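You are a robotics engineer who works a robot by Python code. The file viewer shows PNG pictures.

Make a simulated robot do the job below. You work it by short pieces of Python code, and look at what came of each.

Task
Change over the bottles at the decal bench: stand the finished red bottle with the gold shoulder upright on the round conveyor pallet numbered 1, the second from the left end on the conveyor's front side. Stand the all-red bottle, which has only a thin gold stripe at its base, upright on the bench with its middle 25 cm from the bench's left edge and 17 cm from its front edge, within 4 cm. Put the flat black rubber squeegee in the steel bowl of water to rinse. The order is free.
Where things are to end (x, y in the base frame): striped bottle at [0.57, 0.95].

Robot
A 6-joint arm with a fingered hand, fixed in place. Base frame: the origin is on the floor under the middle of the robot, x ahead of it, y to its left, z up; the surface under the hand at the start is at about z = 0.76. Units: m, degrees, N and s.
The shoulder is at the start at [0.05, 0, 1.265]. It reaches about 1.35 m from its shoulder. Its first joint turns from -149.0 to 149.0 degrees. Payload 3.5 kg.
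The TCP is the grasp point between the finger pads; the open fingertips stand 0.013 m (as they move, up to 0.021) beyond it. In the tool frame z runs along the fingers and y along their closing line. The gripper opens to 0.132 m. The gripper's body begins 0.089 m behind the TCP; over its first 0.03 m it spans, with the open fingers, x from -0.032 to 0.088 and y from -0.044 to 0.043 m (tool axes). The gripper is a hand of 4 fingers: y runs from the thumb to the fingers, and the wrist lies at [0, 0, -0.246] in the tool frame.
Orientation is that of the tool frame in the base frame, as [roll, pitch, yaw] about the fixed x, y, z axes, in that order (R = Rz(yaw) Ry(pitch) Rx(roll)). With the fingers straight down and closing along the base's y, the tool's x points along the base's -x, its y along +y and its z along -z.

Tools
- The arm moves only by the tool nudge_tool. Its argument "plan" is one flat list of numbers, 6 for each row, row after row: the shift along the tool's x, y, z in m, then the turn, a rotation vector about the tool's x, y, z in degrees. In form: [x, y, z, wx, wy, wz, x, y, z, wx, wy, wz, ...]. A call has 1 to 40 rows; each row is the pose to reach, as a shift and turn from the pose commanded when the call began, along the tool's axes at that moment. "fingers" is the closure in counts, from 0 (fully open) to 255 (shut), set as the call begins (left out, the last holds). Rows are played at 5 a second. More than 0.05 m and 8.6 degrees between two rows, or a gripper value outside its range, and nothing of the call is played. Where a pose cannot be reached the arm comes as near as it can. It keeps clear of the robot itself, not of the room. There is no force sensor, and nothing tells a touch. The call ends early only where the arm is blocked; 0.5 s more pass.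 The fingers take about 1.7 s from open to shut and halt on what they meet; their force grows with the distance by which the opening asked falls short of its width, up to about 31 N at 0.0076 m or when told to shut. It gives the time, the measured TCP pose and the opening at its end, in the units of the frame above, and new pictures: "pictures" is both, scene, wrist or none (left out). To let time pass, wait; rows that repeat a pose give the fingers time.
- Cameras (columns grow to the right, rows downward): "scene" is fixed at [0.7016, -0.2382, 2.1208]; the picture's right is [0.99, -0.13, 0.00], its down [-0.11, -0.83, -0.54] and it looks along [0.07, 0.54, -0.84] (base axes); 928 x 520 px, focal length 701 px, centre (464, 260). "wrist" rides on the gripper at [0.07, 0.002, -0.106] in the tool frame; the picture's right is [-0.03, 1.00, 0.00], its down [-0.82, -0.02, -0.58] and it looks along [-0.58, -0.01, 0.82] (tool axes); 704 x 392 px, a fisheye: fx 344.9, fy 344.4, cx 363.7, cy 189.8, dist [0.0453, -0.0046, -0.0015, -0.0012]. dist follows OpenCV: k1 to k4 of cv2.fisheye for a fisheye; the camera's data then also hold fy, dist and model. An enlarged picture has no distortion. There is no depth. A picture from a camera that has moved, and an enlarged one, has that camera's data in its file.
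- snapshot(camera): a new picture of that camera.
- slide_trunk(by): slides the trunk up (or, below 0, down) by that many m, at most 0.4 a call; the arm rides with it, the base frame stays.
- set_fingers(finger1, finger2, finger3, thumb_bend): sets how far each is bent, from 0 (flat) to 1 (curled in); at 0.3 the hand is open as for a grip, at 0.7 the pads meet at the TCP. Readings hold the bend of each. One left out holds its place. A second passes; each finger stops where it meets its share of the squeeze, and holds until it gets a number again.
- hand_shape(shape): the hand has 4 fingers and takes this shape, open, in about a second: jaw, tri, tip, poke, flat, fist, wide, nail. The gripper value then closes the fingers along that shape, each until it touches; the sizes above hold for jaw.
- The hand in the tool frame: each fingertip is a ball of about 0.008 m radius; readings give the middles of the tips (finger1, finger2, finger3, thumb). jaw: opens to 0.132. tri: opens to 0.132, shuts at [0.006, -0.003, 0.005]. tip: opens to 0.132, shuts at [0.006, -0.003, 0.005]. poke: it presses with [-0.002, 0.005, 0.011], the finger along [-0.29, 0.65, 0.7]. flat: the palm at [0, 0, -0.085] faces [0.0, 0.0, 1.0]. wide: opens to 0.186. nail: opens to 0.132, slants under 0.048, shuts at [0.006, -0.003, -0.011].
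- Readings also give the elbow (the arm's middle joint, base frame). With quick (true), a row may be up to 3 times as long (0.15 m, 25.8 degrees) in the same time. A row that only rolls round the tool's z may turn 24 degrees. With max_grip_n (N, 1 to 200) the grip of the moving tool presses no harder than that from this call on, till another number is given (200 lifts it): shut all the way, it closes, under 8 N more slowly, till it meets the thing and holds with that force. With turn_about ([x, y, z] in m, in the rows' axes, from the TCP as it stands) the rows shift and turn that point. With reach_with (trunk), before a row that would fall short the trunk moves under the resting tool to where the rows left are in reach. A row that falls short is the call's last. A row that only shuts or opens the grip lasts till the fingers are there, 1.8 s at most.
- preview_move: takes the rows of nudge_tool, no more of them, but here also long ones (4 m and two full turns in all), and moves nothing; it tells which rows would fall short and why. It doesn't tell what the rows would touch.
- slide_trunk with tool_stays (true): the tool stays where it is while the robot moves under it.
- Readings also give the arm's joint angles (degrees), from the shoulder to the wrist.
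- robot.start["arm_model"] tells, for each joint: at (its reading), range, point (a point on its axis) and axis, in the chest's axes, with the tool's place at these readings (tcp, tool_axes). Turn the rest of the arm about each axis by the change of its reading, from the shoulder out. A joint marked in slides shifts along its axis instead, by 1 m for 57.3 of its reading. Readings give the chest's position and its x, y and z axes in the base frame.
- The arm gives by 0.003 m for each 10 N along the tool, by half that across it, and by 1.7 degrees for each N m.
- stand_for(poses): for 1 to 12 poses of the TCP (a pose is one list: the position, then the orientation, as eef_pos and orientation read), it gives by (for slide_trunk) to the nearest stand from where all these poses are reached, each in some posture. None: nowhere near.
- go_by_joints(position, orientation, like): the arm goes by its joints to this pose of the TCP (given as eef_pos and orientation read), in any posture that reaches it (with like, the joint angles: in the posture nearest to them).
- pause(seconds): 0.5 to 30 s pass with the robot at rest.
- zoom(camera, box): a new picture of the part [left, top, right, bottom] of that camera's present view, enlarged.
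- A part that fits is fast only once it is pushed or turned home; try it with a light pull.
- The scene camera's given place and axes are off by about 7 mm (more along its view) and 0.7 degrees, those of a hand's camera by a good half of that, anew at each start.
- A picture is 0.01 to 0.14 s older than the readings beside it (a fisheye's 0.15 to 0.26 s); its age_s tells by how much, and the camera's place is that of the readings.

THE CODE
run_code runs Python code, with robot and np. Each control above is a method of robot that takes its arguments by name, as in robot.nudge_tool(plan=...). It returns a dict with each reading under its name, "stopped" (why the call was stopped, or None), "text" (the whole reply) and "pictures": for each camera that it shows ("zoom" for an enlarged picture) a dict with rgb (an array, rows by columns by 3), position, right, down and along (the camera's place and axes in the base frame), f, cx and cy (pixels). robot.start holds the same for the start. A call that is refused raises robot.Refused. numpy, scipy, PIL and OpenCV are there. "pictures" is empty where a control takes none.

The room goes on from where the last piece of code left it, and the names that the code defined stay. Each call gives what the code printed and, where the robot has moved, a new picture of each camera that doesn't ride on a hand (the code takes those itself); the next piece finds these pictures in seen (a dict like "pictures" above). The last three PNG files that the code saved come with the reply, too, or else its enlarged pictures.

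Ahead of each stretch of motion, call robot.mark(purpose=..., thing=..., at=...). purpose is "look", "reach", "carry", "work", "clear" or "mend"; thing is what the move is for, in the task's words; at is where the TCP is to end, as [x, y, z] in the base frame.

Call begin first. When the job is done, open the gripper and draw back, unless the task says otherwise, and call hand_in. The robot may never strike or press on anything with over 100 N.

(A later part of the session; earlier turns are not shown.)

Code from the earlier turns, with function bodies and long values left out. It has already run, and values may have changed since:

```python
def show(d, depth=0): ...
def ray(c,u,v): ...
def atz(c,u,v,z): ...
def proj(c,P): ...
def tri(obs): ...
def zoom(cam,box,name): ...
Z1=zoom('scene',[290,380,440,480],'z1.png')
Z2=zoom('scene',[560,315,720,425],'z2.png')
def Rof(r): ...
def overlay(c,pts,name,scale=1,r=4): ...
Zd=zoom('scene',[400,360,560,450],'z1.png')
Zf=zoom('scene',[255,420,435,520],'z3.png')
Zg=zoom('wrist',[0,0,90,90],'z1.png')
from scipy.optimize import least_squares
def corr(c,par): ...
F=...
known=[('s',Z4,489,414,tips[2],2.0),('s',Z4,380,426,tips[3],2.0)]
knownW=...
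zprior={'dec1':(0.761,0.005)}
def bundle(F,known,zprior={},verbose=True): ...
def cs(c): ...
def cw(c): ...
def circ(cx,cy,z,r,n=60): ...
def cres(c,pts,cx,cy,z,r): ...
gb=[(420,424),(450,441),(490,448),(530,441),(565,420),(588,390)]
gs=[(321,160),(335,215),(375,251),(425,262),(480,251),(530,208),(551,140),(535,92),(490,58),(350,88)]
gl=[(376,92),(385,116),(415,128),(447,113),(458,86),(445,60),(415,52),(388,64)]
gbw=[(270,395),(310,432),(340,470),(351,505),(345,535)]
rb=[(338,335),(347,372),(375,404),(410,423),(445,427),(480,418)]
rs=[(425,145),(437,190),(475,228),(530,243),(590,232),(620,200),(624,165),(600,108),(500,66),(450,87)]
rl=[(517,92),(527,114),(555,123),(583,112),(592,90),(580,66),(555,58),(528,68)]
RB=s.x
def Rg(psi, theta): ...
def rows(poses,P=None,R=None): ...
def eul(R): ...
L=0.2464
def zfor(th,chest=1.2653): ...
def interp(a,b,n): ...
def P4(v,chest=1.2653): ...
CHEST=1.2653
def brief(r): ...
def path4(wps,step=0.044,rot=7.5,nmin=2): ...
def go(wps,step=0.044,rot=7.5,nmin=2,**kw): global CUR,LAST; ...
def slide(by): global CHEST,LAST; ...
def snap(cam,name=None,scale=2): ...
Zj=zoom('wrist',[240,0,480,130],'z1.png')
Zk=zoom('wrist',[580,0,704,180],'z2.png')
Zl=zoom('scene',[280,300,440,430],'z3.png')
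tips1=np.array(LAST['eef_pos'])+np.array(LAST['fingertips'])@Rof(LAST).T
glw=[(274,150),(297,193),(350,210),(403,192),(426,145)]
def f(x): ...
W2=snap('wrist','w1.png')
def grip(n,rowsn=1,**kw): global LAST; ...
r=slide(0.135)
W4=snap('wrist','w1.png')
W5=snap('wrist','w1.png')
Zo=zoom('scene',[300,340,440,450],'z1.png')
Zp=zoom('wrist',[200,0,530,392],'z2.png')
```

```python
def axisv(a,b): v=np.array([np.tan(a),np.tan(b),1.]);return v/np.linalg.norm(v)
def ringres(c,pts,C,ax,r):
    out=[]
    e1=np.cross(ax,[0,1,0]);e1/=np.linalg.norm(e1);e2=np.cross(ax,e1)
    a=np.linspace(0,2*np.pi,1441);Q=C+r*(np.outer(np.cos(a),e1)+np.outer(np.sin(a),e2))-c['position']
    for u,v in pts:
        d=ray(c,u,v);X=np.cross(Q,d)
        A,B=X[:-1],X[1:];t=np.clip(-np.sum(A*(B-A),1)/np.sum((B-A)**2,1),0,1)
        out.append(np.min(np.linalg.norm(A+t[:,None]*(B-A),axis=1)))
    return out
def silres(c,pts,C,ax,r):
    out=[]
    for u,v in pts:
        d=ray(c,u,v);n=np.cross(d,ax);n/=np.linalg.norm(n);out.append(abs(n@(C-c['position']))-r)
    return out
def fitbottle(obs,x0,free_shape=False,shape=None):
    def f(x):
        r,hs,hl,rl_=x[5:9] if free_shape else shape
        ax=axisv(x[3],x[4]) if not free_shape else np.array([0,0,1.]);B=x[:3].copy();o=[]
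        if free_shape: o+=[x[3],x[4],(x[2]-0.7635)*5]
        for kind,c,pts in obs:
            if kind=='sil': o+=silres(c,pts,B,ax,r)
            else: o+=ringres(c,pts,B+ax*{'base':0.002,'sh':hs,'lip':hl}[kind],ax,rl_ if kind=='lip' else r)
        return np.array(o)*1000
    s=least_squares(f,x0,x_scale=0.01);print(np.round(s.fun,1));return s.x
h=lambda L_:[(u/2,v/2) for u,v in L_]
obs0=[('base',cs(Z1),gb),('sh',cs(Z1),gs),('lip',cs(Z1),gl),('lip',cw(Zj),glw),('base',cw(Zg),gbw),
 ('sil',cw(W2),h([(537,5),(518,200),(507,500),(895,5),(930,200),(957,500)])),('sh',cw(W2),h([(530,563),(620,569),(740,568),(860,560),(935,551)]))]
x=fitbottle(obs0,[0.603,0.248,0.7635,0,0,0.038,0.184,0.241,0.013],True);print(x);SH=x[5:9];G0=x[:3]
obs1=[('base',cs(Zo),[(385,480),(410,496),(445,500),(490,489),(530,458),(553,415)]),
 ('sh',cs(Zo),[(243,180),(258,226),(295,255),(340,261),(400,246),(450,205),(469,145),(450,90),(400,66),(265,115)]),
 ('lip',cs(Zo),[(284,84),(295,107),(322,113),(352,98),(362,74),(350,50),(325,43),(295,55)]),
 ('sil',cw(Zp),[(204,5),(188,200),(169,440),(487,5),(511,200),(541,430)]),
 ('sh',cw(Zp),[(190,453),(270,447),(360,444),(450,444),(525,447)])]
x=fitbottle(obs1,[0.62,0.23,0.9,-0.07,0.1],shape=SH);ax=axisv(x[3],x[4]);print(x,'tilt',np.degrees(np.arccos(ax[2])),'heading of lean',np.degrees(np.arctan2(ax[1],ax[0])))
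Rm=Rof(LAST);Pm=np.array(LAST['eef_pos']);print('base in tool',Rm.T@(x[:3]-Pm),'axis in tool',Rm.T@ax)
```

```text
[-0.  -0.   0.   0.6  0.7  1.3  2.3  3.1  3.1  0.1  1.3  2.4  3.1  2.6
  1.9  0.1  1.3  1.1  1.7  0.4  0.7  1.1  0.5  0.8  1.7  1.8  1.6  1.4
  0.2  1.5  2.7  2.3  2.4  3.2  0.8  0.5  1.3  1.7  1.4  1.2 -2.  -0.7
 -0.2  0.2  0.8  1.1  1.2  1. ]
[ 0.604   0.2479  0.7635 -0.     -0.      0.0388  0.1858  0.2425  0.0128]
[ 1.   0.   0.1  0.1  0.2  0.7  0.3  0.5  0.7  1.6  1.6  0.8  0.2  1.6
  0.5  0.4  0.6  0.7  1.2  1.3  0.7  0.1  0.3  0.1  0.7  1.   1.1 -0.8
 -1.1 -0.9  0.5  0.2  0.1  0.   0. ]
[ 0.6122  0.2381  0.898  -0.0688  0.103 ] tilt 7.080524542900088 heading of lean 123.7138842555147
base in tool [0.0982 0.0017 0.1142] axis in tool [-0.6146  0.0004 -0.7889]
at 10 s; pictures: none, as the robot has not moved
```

```python
r=go([[0.70,0.375,-28,44.5],[1.1357,0.604,29,38]],step=0.04);print(r['fingertips'])
W6=snap('wrist','w1.png')
Zq=zoom('scene',[540,160,700,300],'z1.png')
Zr=zoom('wrist',[200,0,530,392],'z2.png')
```

```text
would fall short: row 16 (row 16: the arm can't take that pose from this posture; short by 0.01 m and 1.0 degrees; another posture of the arm reaches the last pose; with reach_with the robot looks for a place from which the rows are in reach)
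fingertips at the last pose, as now bent (base frame): [[1.105, 0.636, 1.013], [1.132, 0.644, 1.035], [1.169, 0.579, 1.035], [1.146, 0.559, 1.013]]
Traceback (most recent call last):
  File "code19", line 1, in <module>
    r=go([[0.70,0.375,-28,44.5],[1.1357,0.604,29,38]],step=0.04);print(r['fingertips'])
  File "code11", line 20, in go
    if not pv.startswith('every row'): print(pv); raise RuntimeError('not in reach')
                                                  ^^^^^^^^^^^^^^^^^^^^^^^^^^^^^^^^^^
RuntimeError: not in reach
at 10 s; pictures: scene
```

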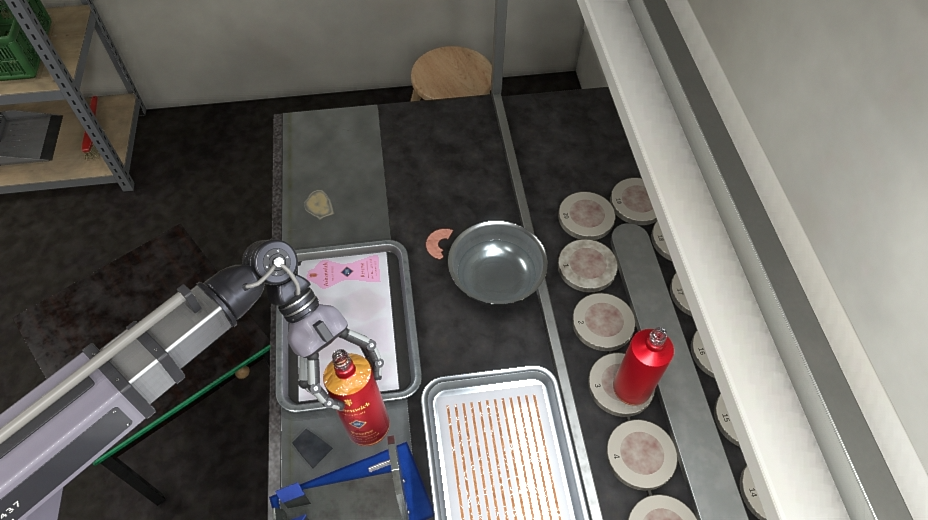

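```python
def jts(v):
    p,R=P4(v,CHEST);w=p-R[:,2]*L;return np.hypot(w[0]-0.05,w[1]),np.degrees(np.arctan2(w[1],w[0]-0.05))
V,plan=path4([[0.70,0.375,-28,44.5],[1.1357,0.604,29,38]],step=0.04)
for i,v in enumerate(V): print(i+1,v,np.round(jts(v),3))
for wps,stp in [([[0.70,0.375,-28,44.5],[1.1357,0.604,29,38]],0.035),([[0.70,0.375,-28,44.5],[1.1357,0.604,29,38]],0.03),([[0.70,0.375,-25,44],[1.1357,0.604,29,38]],0.04),([[1.1357,0.604,29,38]],0.04)]:
    V,plan=path4(wps,step=stp);print(len(V),robot.preview_move(plan=plan)['text'][:200])
```

```text
1 [  0.6068   0.2477 -54.4452  44.9941] [ 0.599 40.532]
2 [  0.6169   0.2632 -51.2722  44.9597] [ 0.607 41.066]
3 [  0.6355   0.2911 -45.5307  44.8905] [ 0.622 41.847]
4 [  0.6564   0.321  -39.3583  44.7948] [ 0.639 42.398]
5 [  0.6783   0.3497 -33.3631  44.6645] [ 0.657 42.615]
6 [  0.7017   0.3768 -27.6158  44.486 ] [ 0.676 42.493]
7 [  0.7267   0.4019 -22.1681  44.2491] [ 0.697 42.051]
8 [  0.7534   0.4251 -17.0096  43.956 ] [ 0.719 41.351]
9 [  0.7816   0.4465 -12.117   43.6111] [ 0.743 40.458]
10 [ 0.8112  0.4663 -7.4672 43.2189] [ 0.769 39.427]
11 [ 0.842   0.4847 -3.0371 42.7839] [ 0.796 38.306]
12 [ 0.8739  0.5018  1.1964 42.3107] [ 0.826 37.135]
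13 [ 0.9069  0.5178  5.2565 41.8038] [ 0.856 35.946]
14 [ 0.9407  0.5327  9.1664 41.2676] [ 0.889 34.764]
15 [ 0.9752  0.5468 12.9491 40.7066] [ 0.923 33.61 ]
16 [ 1.0103  0.5603 16.6278 40.1254] [ 0.958 32.5  ]
17 [ 1.0458  0.5732 20.2257 39.5284] [ 0.995 31.444]
18 [ 1.0817  0.5857 23.7658 38.9203] [ 1.032 30.452]
19 [ 1.1146  0.5969 26.9642 38.3595] [ 1.068 29.608]
20 [ 1.1326  0.603  28.7024 38.0526] [ 1.087 29.173]
21 [ 1.1357  0.604  29.     38.    ] [ 1.091 29.1  ]
23 would fall short: row 16 (row 16: the arm can't take that pose from this posture; short by 0.012 m and 1.0 degrees; another posture of the arm reaches the last pose; with reach_with the robot looks fo
26 every row is in reach
fingertips at the last pose, as now bent (base frame): [[1.105, 0.636, 1.013], [1.132, 0.644, 1.035], [1.169, 0.579, 1.035], [1.146, 0.559, 1.013]]
21 would fall short: row 16 (row 16: the arm can't take that pose from this posture; short by 0.02 m and 2.0 degrees; another posture of the arm reaches the last pose; with reach_with the robot looks for
20 would fall short: row 16 (row 16: the arm can't take that pose from this posture; short by 0.02 m and 3.0 degrees; another posture of the arm reaches the last pose; with reach_with the robot looks for
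at 10 s; pictures: scene
```

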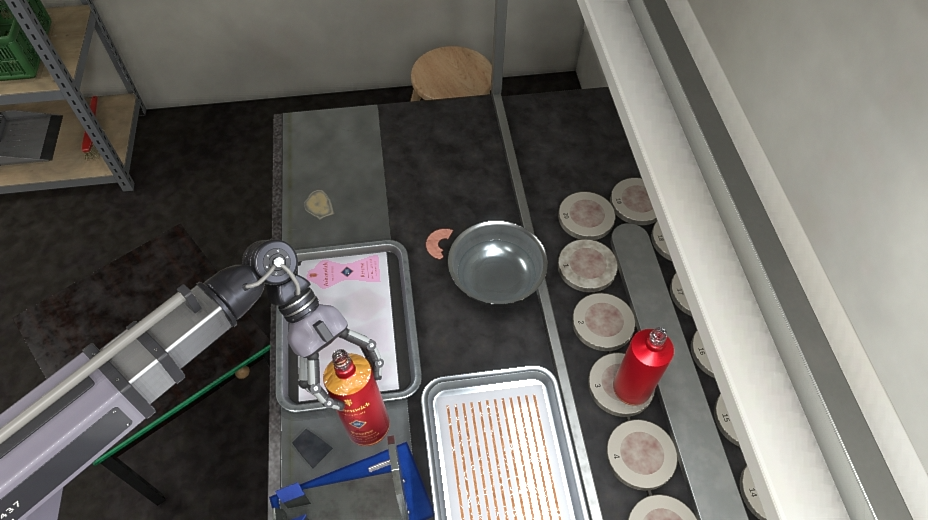

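```python
r=go([[0.70,0.375,-28,44.5],[1.1357,0.604,29,38]],step=0.03);print(r['fingertips'])
W6=snap('wrist','w1.png')
Zq=zoom('scene',[540,160,700,300],'z1.png')
Zr=zoom('wrist',[200,0,530,392],'z2.png')
```

```text
26 rows; aim [1.1357 0.604  1.0281] [ 180.   38. -151.]
{'t': 16.1, 'eef_pos': [1.1348, 0.6041, 1.0294], 'orientation': [-179.9, 38.0, -150.9], 'grip_width': 0.0665, 'bend': [0.5, 0.53, 0.52, 0.48], 'joint angles': [-29.1, 0.0, 16.7, 18.2, -0.3, -51.9, -89.8], 'chest position': [0.0016, 0.0004, 1.2246], 'stopped': None}
[[0.018, 0.0425, 0.0045], [-0.018, 0.0356, 0.0043], [-0.0184, -0.0391, 0.0048], [0.0187, -0.0448, 0.0051]]
at 16 s; pictures: scene, w1.png, z1.png, z2.png
```

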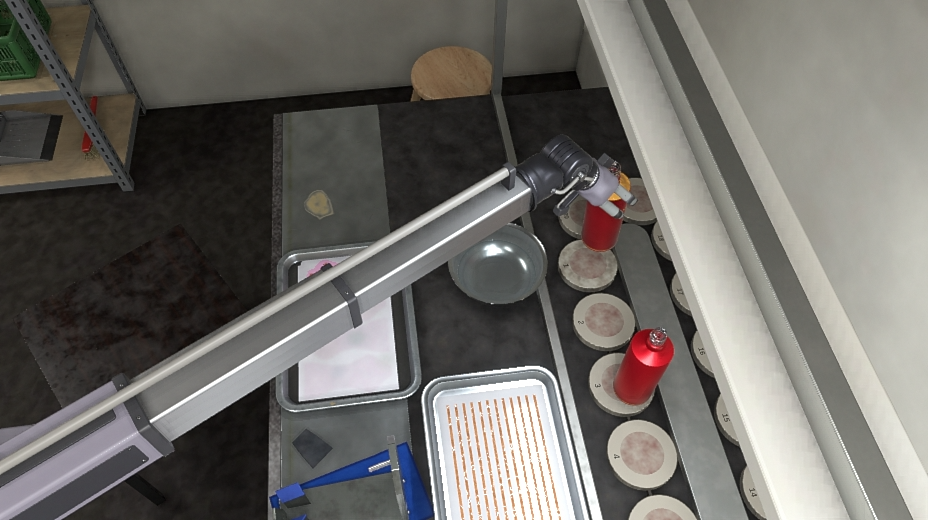

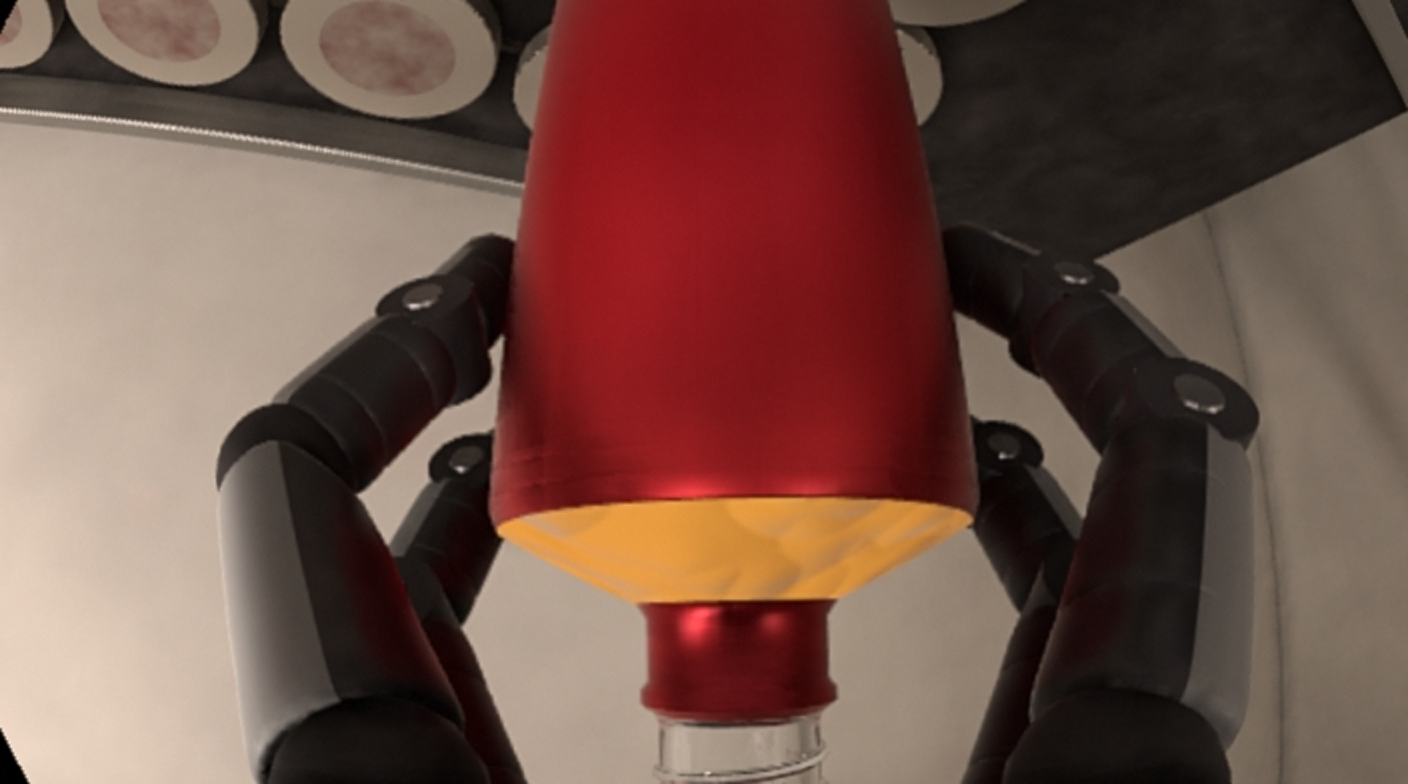

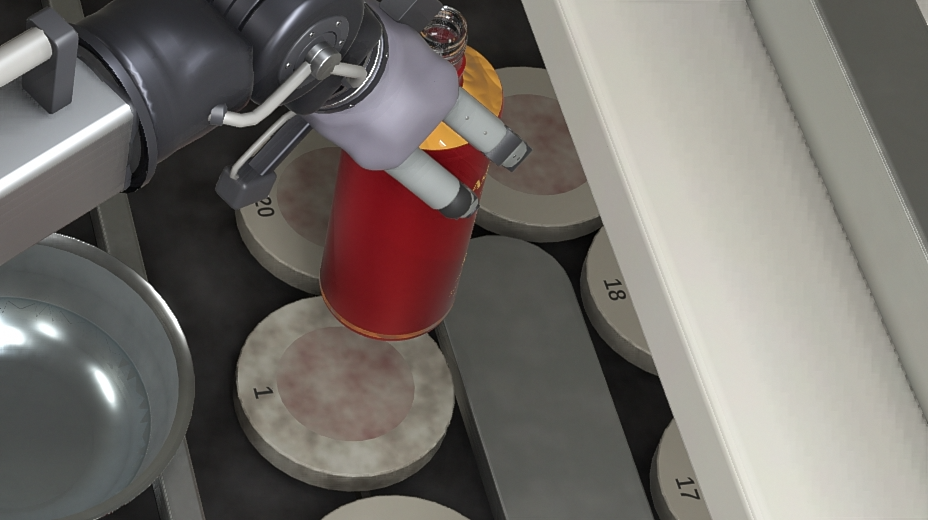

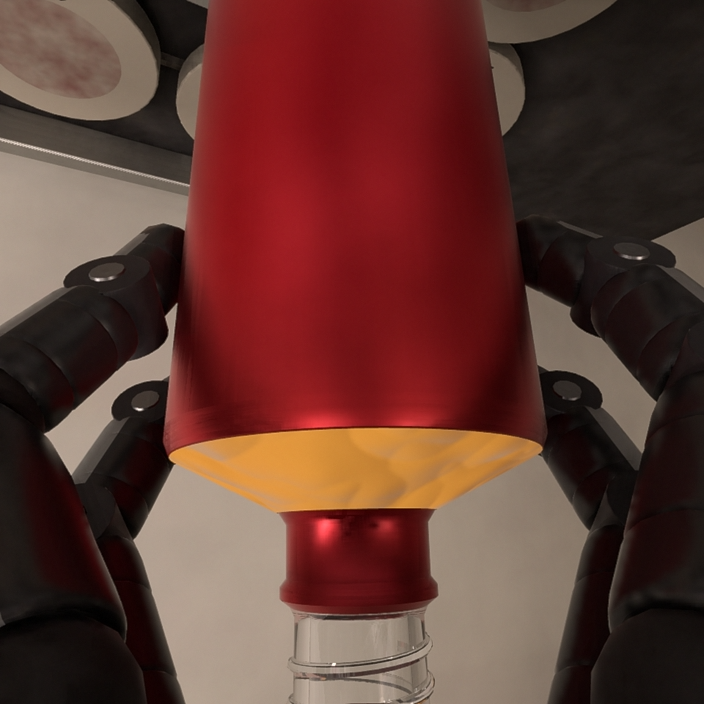

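```python
obs2=[('base',cs(Zq),[(321,285),(332,314),(360,334),(392,339),(425,331),(448,309)]),
 ('sh',cs(Zq),[(430,150),(455,147),(503,98),(494,68),(470,46)]),
 ('lip',cs(Zq),[(467,27),(460,11),(447,6)]),
 ('sil',cs(Zq),[(341,155),(330,220),(473,230),(460,275)]),
 ('sil',cw(Zr),[(208,5),(189,200),(165,425),(483,5),(512,200),(545,415)]),
 ('sh',cw(Zr),[(185,445),(270,432),(360,428),(450,429),(525,438)])]
x=fitbottle(obs2,[1.13,0.6,0.88,0,0],shape=SH);ax=axisv(x[3],x[4]);print(x,'tilt',np.degrees(np.arccos(ax[2])),'heading of lean',np.degrees(np.arctan2(ax[1],ax[0])))
Rm=Rof(LAST);Pm=np.array(LAST['eef_pos']);print('base in tool',Rm.T@(x[:3]-Pm),'axis in tool',Rm.T@ax)
x=fitbottle(obs2[-2:],x,shape=SH);ax=axisv(x[3],x[4]);print('wrist only',x,Rm.T@(x[:3]-Pm),Rm.T@ax)
print('pallet',atz(cs(Zq),345.5,383,0.782))
```

```text
[ 0.   0.6  0.2  0.7  1.   0.9  1.1  1.3  0.1  0.4  0.5  0.4  0.   0.3
  0.4  0.3  1.2  0.3  1.4  0.8  0.7 -0.1 -0.3 -0.3  0.6  0.5  0.4  0.5
  0.3]
[ 1.1386  0.6049  0.8789 -0.0648 -0.0316] tilt 4.128195401884122 heading of lean -154.05063514632982
base in tool [ 0.0897 -0.0009  0.1208] axis in tool [-0.5574  0.0025 -0.8302]
[ 0.1 -0.1  0.   0.  -0.1  0.1  0.   0.1  0.   0.   0.1]
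wrist only [ 1.1369  0.603   0.878  -0.056  -0.0248] [ 0.0922 -0.0017  0.1201] [-0.5665  0.0041 -0.824 ]
pallet [1.1285 0.6021 0.782 ]
at 16 s; pictures: none, as the robot has not moved
```

```python
r=go([[1.1345,0.6058,29,34.5]],step=0.03,nmin=3)
dz=0.9315-r['eef_pos'][2];print(dz)
r=slide(dz);print(r['fingertips'])
W7=snap('wrist','w1.png')
Zs=zoom('scene',[540,180,680,300],'z1.png')
Zt=zoom('wrist',[200,0,530,392],'z2.png')
```

```text
3 rows; aim [1.1345 0.6058 1.0192] [-180.    34.5 -151. ]
{'t': 17.2, 'eef_pos': [1.1344, 0.6057, 1.0206], 'orientation': [-179.9, 34.3, -151.2], 'grip_width': 0.0665, 'bend': [0.5, 0.53, 0.52, 0.48], 'joint angles': [-29.3, 0.0, 17.4, 18.2, -0.2, -55.4, -89.6], 'chest position': [0.0015, 0.0004, 1.2243], 'stopped': None}
-0.08909999999999996
aim z 0.9301353071235355
{'t': 18.8, 'eef_pos': [1.1329, 0.6061, 0.9314], 'orientation': [-180.0, 34.7, -151.1], 'grip_width': 0.0665, 'bend': [0.5, 0.53, 0.52, 0.48], 'joint angles': [-29.3, 0.0, 17.5, 18.1, -0.2, -55.4, -89.6], 'chest position': [0.0008, 0.0002, 1.1352], 'stopped': None}
[[0.018, 0.0425, 0.0045], [-0.018, 0.0356, 0.0043], [-0.0184, -0.0391, 0.0048], [0.0187, -0.0448, 0.0051]]
at 19 s; pictures: scene, w1.png, z1.png, z2.png
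```

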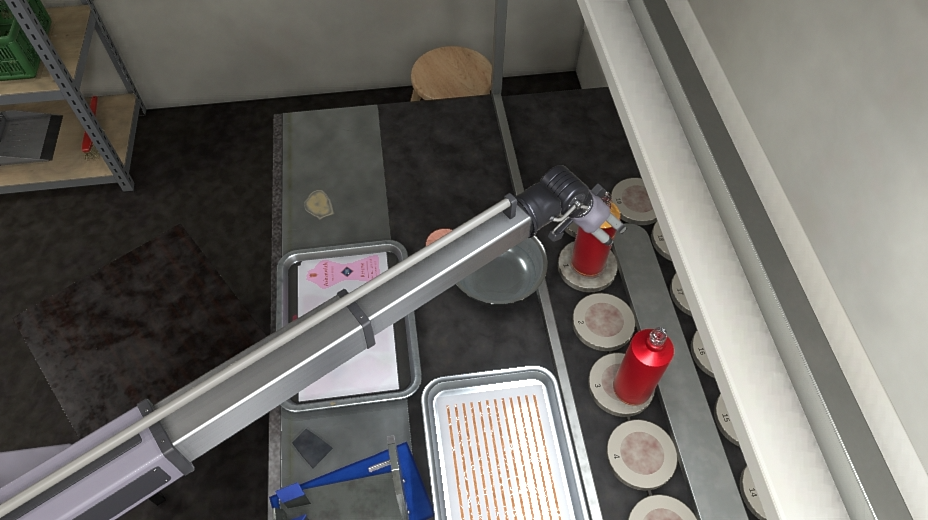

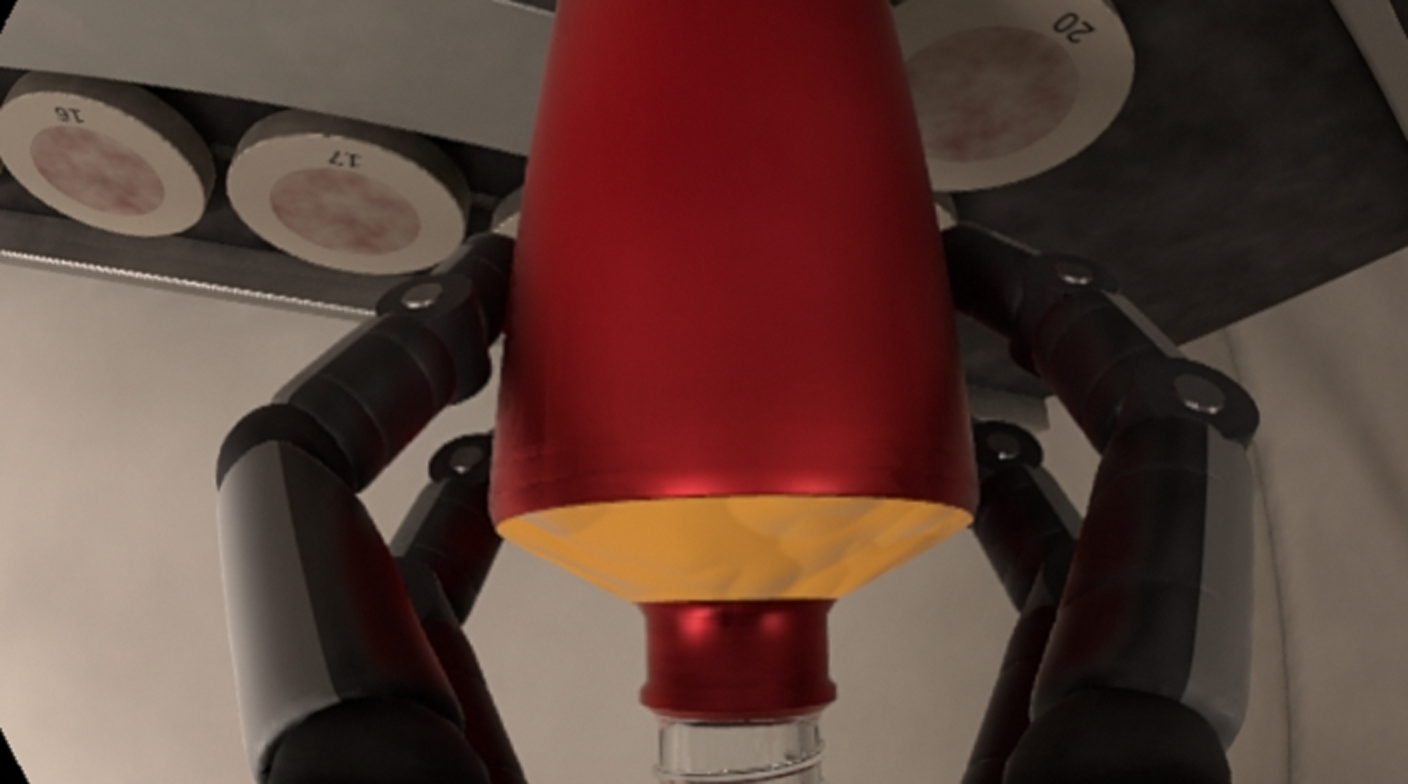

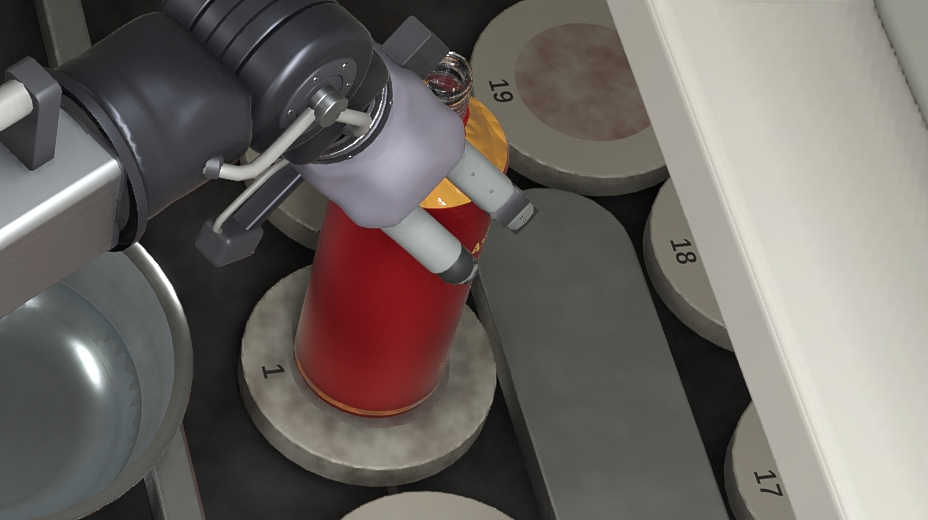

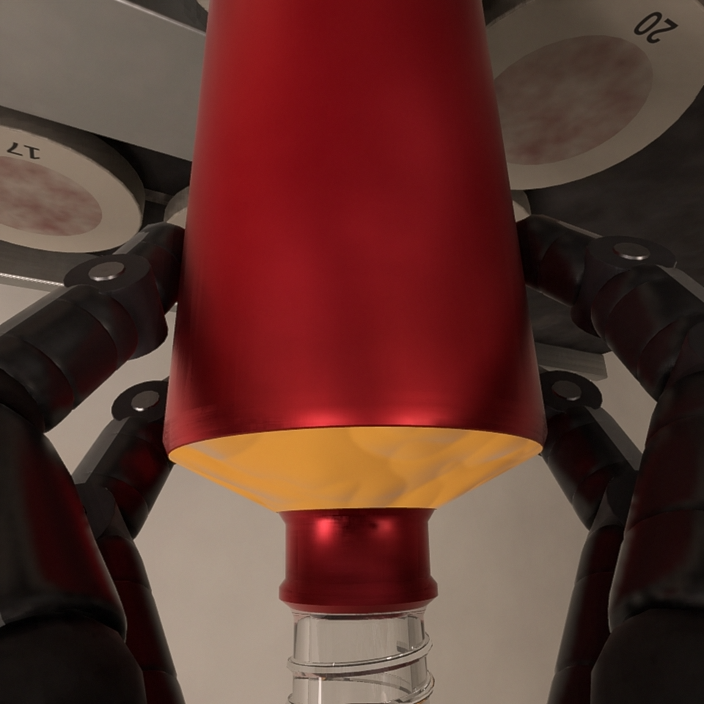

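```python
F.update({
 'n20':F['n20']+[('w',W7,1074/2,27/2),('w',Zt,655,27)],
 'n17':F['n17']+[('w',W7,345/2,158/2),('w',Zt,23,150)],
 'n16':[('s',Z2,755,172),('w',Zk,445,301),('w',W7,69/2,114/2)],
 'str12':[('s',Zd,776,198),('w',Zk,114,192)],
 'lipG':[('s',Z1,417,89),('w',Zj,349,152)],
 'rodtip':[('s',Zf,592,259),('w',Zj,166,319)],
})
F.pop('blue2',None)
known1=[('s',Zl,591,205,tips1[1],3.0),('s',Zl,298,441,tips1[2],3.0)]
PAR,PT=bundle(F,known+knownW+known1,zprior)
obs3=[('base',cs(Zs),[(296,357),(309,388),(340,410),(375,417),(410,409),(437,386)]),
 ('sh',cs(Zs),[(425,208),(455,207),(509,150),(499,118),(475,95)]),
 ('sil',cs(Zs),[(328,205),(310,280),(466,300),(450,350)]),
 ('sil',cw(Zt),[(209,5),(189,200),(165,425),(483,5),(512,200),(545,415)]),
 ('sh',cw(Zt),[(185,444),(270,431),(360,427),(450,428),(525,437)])]
x=fitbottle(obs3,[1.13,0.6,0.78,0,0],shape=SH);ax=axisv(x[3],x[4]);print(x,'tilt',np.degrees(np.arccos(ax[2])))
Zu=zoom('scene',[560,240,620,290],'z1.png')
```

```text
scene [ 0.0127 -0.0014 -0.0076] [0.8036 0.3999 0.1199] wrist [ 0.0001 -0.0007 -0.003 ] [ 0.388  -0.1916  0.1593]
dec1 [0.8332 0.7502 0.7613] [ 0.3 -0.4 -0.3 -0.5]
dec2 [0.8191 0.7263 0.7616] [ 0.1 -0.1 -0.1 -0.2]
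dec3 [0.8043 0.6948 0.7624] [ 0.1 -0.1 -0.1 -0.1]
dec4 [0.7913 0.6706 0.7623] [-0.1  0.1  0.1  0.2]
n20 [1.1088 0.7448 0.7775] [-0.5  0.2  0.5  0.5 -0.2  0.3 -0.2 -0.2]
n2 [1.0769 0.4526 0.7774] [ 0. -0. -0. -0.]
n19 [1.2477 0.7716 0.7764] [-0.   0.4  0.5  0.3]
n18 [1.3179 0.6492 0.7767] [ 0. -0. -0. -0.]
n17 [1.3174 0.4993 0.7762] [-0.2  0.3  0.2 -0.4 -0.3  0.6  0.1  0.1]
c20 [1.1623 0.7446 0.776 ] [-0.   0.1  0.1  0.1]
c2 [1.1295 0.4523 0.7763] [-0.1  0.1  0.1  0.2]
str1 [0.7614 0.2774 0.8388] [ 0.2 -0.1 -0.  -0.2]
str6 [0.8391 0.2773 0.8386] [ 0.3 -0.2 -0.1 -0.4]
str11 [0.9163 0.277  0.8388] [ 0. -0. -0. -0.]
blue1 [0.6739 0.2435 0.7631] [ 0.1 -0.  -0.  -0.1]
paper [0.4622 0.3583 0.7649] [ 0.7  0.2  0.1 -0.3]
spot [0.5328 0.3364 0.7818] [-0.8 -0.1 -0.1  0.4]
diam [0.5753 0.6624 0.7659] [-0.1 -0.  -0.   0.1]
pinkA [0.6503 0.6996 0.7647] [ 0.7 -0.  -0.  -1.1]
pinkB [0.6501 0.6246 0.7664] [-0.1  0.   0.   0.1]
sqA [0.527  0.2509 0.7629] [-0.1 -0.  -0.   0. ]
sqB [0.4875 0.2152 0.7637] [ 0.  0.  0. -0.]
sqC [0.4758 0.2959 0.7685] [-1.4 -0.2 -0.2  0.5]
bolt1 [0.6611 0.1659 0.7688] [ 0.4 -0.  -0.  -0.5]
bolt2 [0.6642 0.1058 0.769 ] [ 0.4 -0.  -0.  -0.4]
n16 [1.3166 0.3491 0.7762] [ 0.1 -0.4 -0.4 -0.2 -0.  -0.1]
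str12 [0.9317 0.2763 0.8394] [-0.2  0.7  0.8  0.2]
lipG [0.6019 0.2475 1.0028] [-0.8  0.5  0.5  0.1]
rodtip [0.6144 0.1336 0.9631] [ 0.6 -0.2 -0.7 -0. ]
k0 None [-0.2 -0.7]
k1 None [ 0.1 -0.9]
k2 None [-0.4  0.8]
k3 None [-0.8  0.4]
k4 None [ 0.3 -0.2]
k5 None [0.1 0.6]
k6 None [-0.   0.1]
k7 None [-0.4  0.3]
[0.  0.6 0.3 0.  0.3 0.5 0.5 0.6 0.8 1.1 1.1 0.2 0.4 1.2 1.  0.4 0.5 0.8
 1.9 1.5 1.4 0.2 0.1 0.  0.1 0.1]
[1.1288 0.6029 0.7786 0.0023 0.0067] tilt 0.4041773896972906
at 19 s; pictures: z1.png
```

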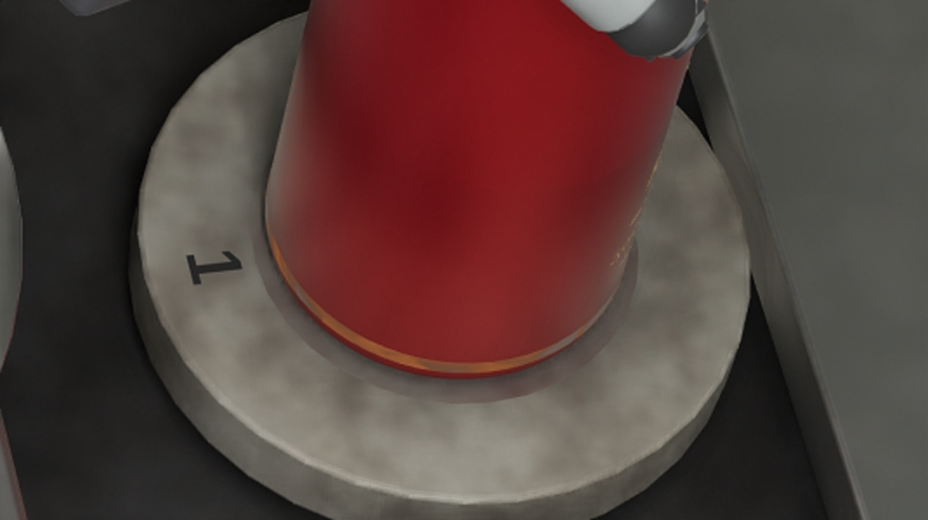

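```python
r=slide(-0.0045);print(r['fingertips'])
Zv=zoom('scene',[560,240,620,290],'z1.png')
Zw=zoom('wrist',[200,0,530,392],'z2.png')
```

```text
aim z 0.9256353071235356
{'t': 19.6, 'eef_pos': [1.1329, 0.6069, 0.9297], 'orientation': [179.9, 34.6, -151.1], 'grip_width': 0.0665, 'bend': [0.5, 0.53, 0.52, 0.48], 'joint angles': [-29.3, 0.0, 17.5, 18.1, -0.1, -55.3, -89.6], 'chest position': [-0.0012, 0.0003, 1.1299], 'stopped': None}
[[0.018, 0.0425, 0.0045], [-0.018, 0.0356, 0.0043], [-0.0184, -0.0391, 0.0048], [0.0187, -0.0448, 0.0051]]
at 20 s; pictures: scene, z1.png, z2.png
```

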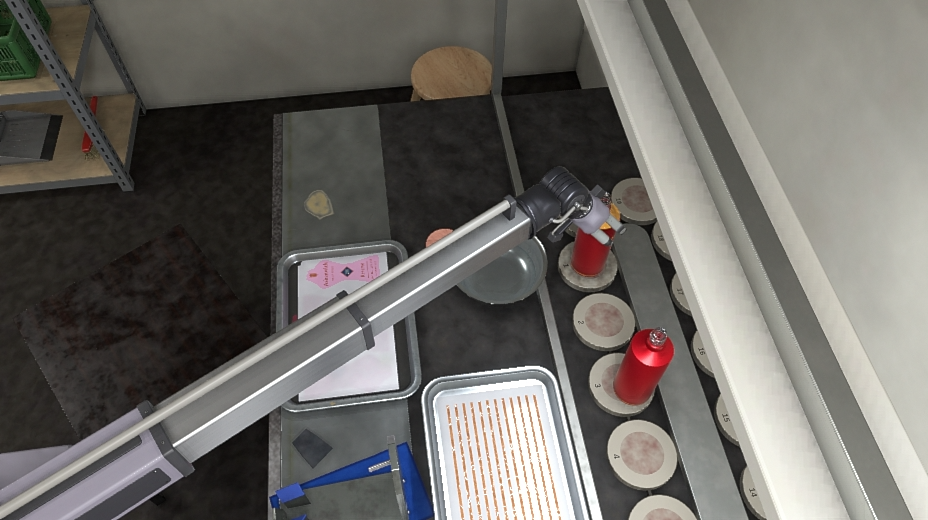

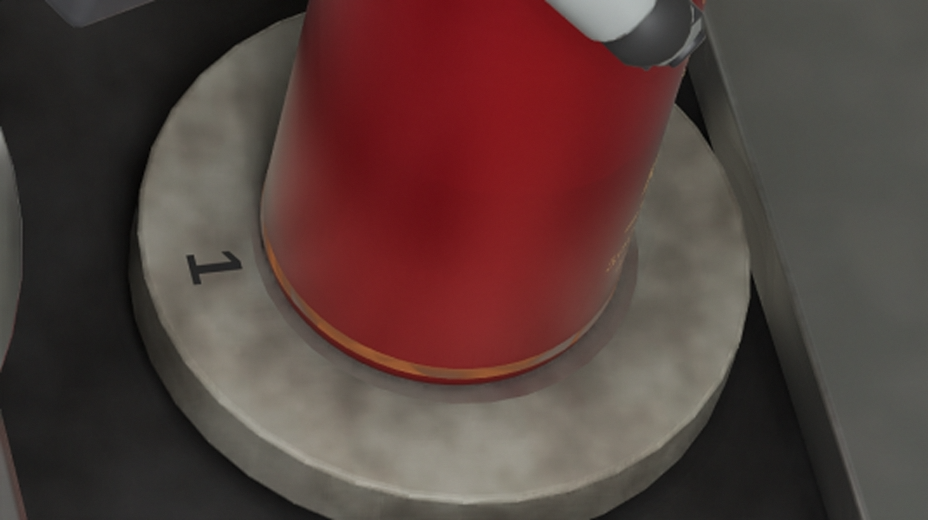

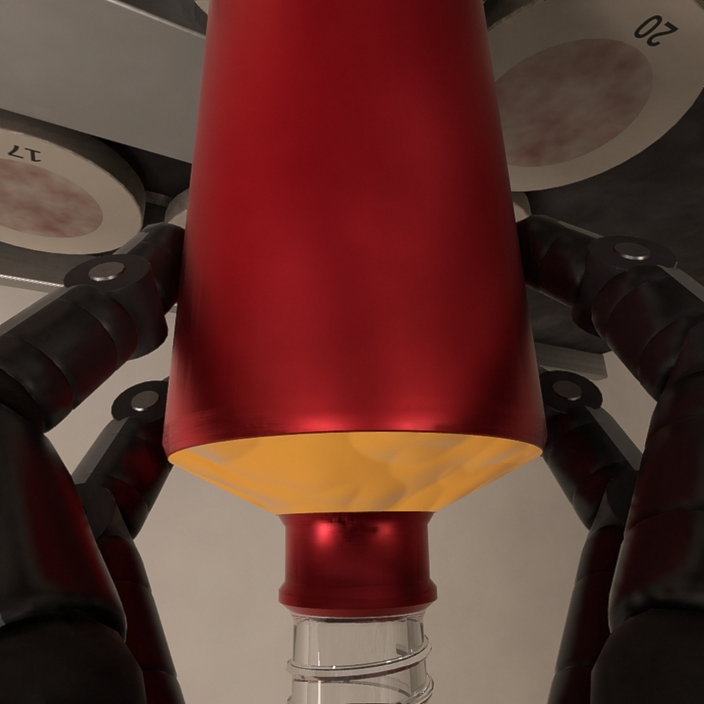

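```python
obsR=[('base',cs(Z2),rb),('sh',cs(Z2),rs),('lip',cs(Z2),rl),('sil',cw(Zk),[(163,310),(188,430),(212,555),(356,235),(392,370),(425,505)]),('sh',cw(Zk),[(260,533),(320,520),(390,514)]),
  ('sil',cw(W2),h([(1296,330),(1309,480),(1382,300),(1403,470)]))]
x=fitbottle(obsR,[1.143,0.289,0.777,0,0],shape=SH);print(x)
def f(x): return np.array(cres(cs(Z2),rb,x[0],x[1],0.7785,x[2])+cres(cs(Z2),rs,x[0],x[1],x[3],x[2])+cres(cs(Z2),rl,x[0],x[1],x[4],x[5])+silres(cw(Zk),obsR[3][2],np.r_[x[:2],0.8],np.array([0,0,1.]),x[2]))
s=least_squares(f,RB);print('red',s.x,np.round(s.fun*1000,1));RB=s.x
print('gold base ring at 0.7785:',least_squares(lambda x:cres(cs(Zv),[(262,225),(290,310),(360,365),(450,385),(540,365),(600,315)],x[0],x[1],0.7785,RB[2]),[1.13,0.6]).x)
wp=[[1.06,0.565,28,34.5],[1.015,0.47,18,34.5],[1.025,0.34,4,34.5],[1.075,0.296,0,34.5],[1.146,0.29,0,34.5]]
V,plan=path4(wp,step=0.04);print(robot.preview_move(plan=plan)['text'])
def clearance(V,B):
    out=[]
    pts=np.array([[sx*0.018,sy*y,z] for sx in(-1,1) for sy in(-1,1) for y,z in((0.074,0.005),(0.07,-0.015),(0.06,-0.04),(0.03,-0.085))])
    for v in V:
        p,R=P4(v,CHEST);Q=p+pts@R.T;out.append(np.min(np.hypot(Q[:,0]-B[0],Q[:,1]-B[1]))-0.039-0.01)
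    return np.round(np.array(out)*1000)
print(np.c_[V,clearance(V,[1.128,0.602]),clearance(V,RB)])
```

```text
[ 0.3  0.7  0.3  0.5  0.4  0.6  1.   0.4  0.4  1.4  0.1  1.2  0.6  0.9
  0.9  0.   2.1  3.1  1.4  0.1  0.7  1.5  0.6  0.2  2.7  1.9  2.  -0.4
  0.4  0.3  1.5  0.1  1.8 -3.9 -1.2  1.9  1.2]
[ 1.1477  0.2895  0.773  -0.0046 -0.0071]
red [1.1466 0.2879 0.0393 0.9612 1.0139 0.0142] [-0.2  0.3 -0.2 -0.  -0.3 -0.2 -1.  -0.   0.3 -1.1  0.   0.5 -0.4 -0.4
 -0.3 -0.9  0.4  1.4 -0.4 -1.5 -0.2  1.2  0.1 -1.   0.6  0.5  1.1  0.6
  0.9  0.2]
gold base ring at 0.7785: [1.1278 0.6026]
every row is in reach
fingertips at the last pose, as now bent (base frame): [[1.133, 0.332, 0.911], [1.162, 0.326, 0.932], [1.162, 0.251, 0.932], [1.132, 0.245, 0.911]]
[[  1.1315   0.6046  29.021   34.5     -8.     195.    ]
 [  1.1145   0.5976  29.1187  34.5      6.     189.    ]
 [  1.0851   0.5833  28.9776  34.5     26.     179.    ]
 [  1.0577   0.5627  27.8295  34.5     47.     165.    ]
 [  1.0375   0.5351  25.2514  34.5     57.     147.    ]
 [  1.0235   0.5019  21.6365  34.5     69.     122.    ]
 [  1.0141   0.4659  17.529   34.5     85.      97.    ]
 [  1.0085   0.429   13.3894  34.5    105.      78.    ]
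 [  1.0085   0.3927   9.4389  34.5    127.      65.    ]
 [  1.0161   0.3585   5.856   34.5    147.      56.    ]
 [  1.0335   0.3278   2.8224  34.5    166.      49.    ]
 [  1.0601   0.3036   0.6271  34.5    181.      40.    ]
 [  1.0925   0.2911  -0.3343  34.5    189.      31.    ]
 [  1.1248   0.2891  -0.2643  34.5    190.      13.    ]
 [  1.1429   0.2898  -0.0422  34.5    189.      -3.    ]
 [  1.146    0.29    -0.      34.5    189.      -5.    ]]
at 20 s; pictures: scene
```

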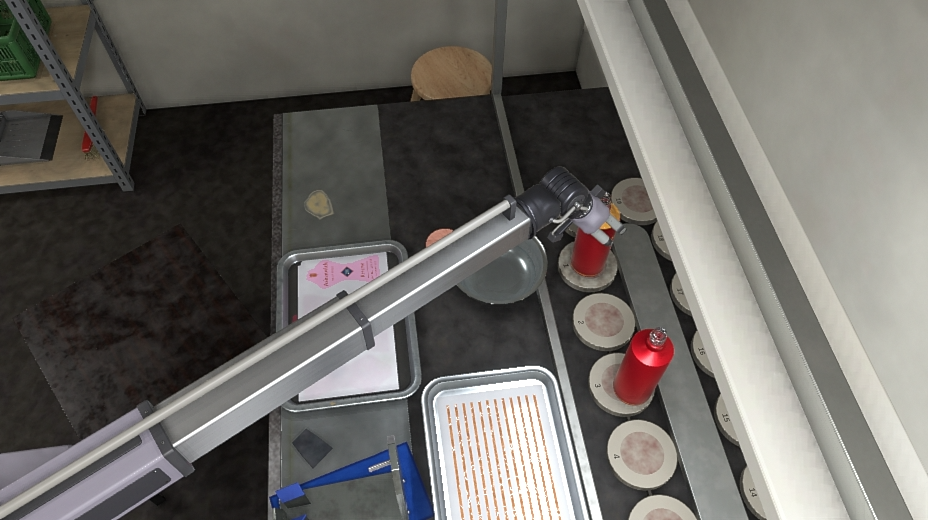

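```python
robot.mark(purpose='clear',thing='finished red bottle with the gold shoulder',at=[1.06,0.565,0.927])
r=grip(0)
Zx=zoom('wrist',[200,0,530,392],'z2.png')
Zs=zoom('scene',[540,180,680,300],'z1.png')
```

```text
{'t': 21.4, 'eef_pos': [1.1328, 0.6051, 0.926], 'orientation': [-180.0, 34.4, -151.1], 'grip_width': 0.132, 'bend': [0.3, 0.3, 0.3, 0.3], 'joint angles': [-29.3, 0.0, 17.5, 18.1, -0.2, -55.5, -89.6], 'chest position': [0.0006, 0.0003, 1.1286], 'stopped': None}
[[0.0179, 0.0739, 0.0046], [-0.0184, 0.074, 0.0064], [-0.0185, -0.074, 0.0059], [0.0183, -0.074, 0.0061]]
at 21 s; pictures: scene, z2.png, z1.png
```

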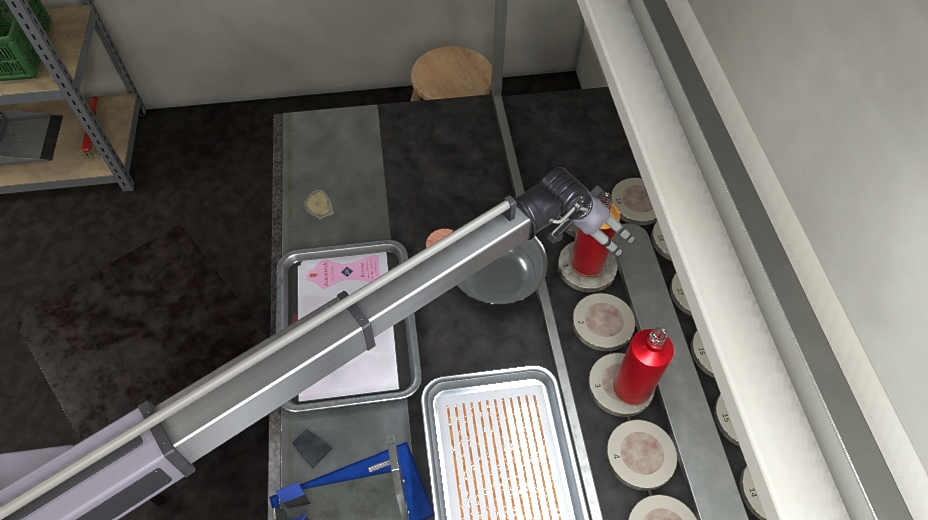

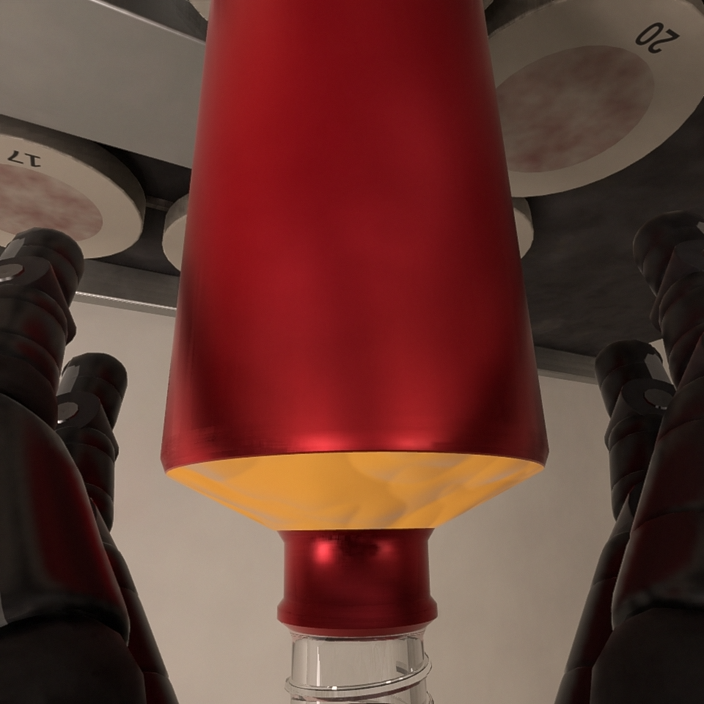

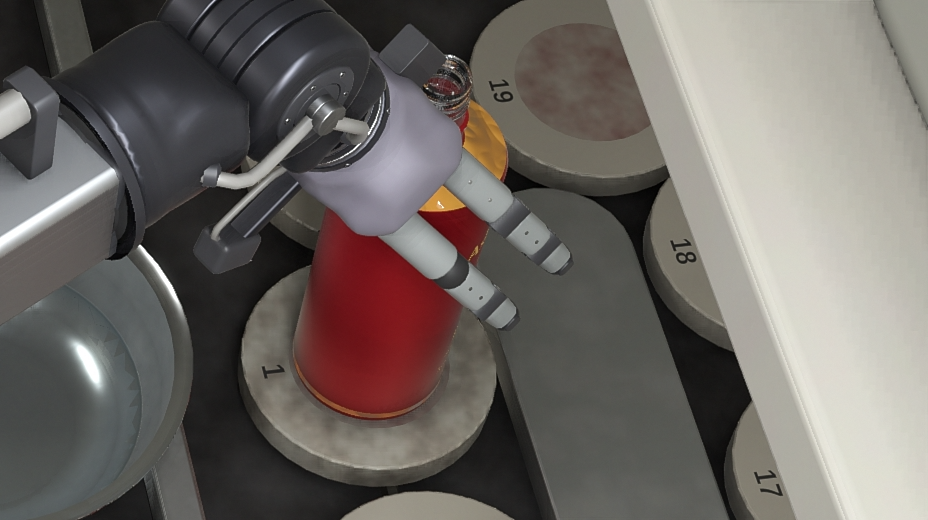

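```python
robot.mark(purpose='reach',thing='all-red bottle',at=[1.15,0.288,0.926])
wp=[[1.06,0.565,28,34.5],[1.015,0.47,18,34.5],[1.025,0.34,4,34.5],[1.075,0.294,0,34.5],[1.150,0.288,0,34.5]]
r=go(wp,step=0.036)
W8=snap('wrist','w1.png')
Zy=zoom('wrist',[200,0,530,392],'z2.png')
Zz=zoom('scene',[550,190,720,420],'z1.png')
```

```text
17 rows; aim [1.15   0.288  0.9256] [-180.    34.5 -180. ]
{'t': 23.2, 'eef_pos': [1.0225, 0.5024, 0.9258], 'orientation': [-179.9, 34.1, -158.4], 'grip_width': 0.132, 'bend': [0.3, 0.3, 0.3, 0.3], 'joint angles': [-28.2, 0.0, 13.3, 14.0, -4.6, -56.0, -82.0], 'chest position': [0.0007, 0.0003, 1.1287], 'stopped': None}
at 23 s; pictures: scene, w1.png, z2.png, z1.png
```

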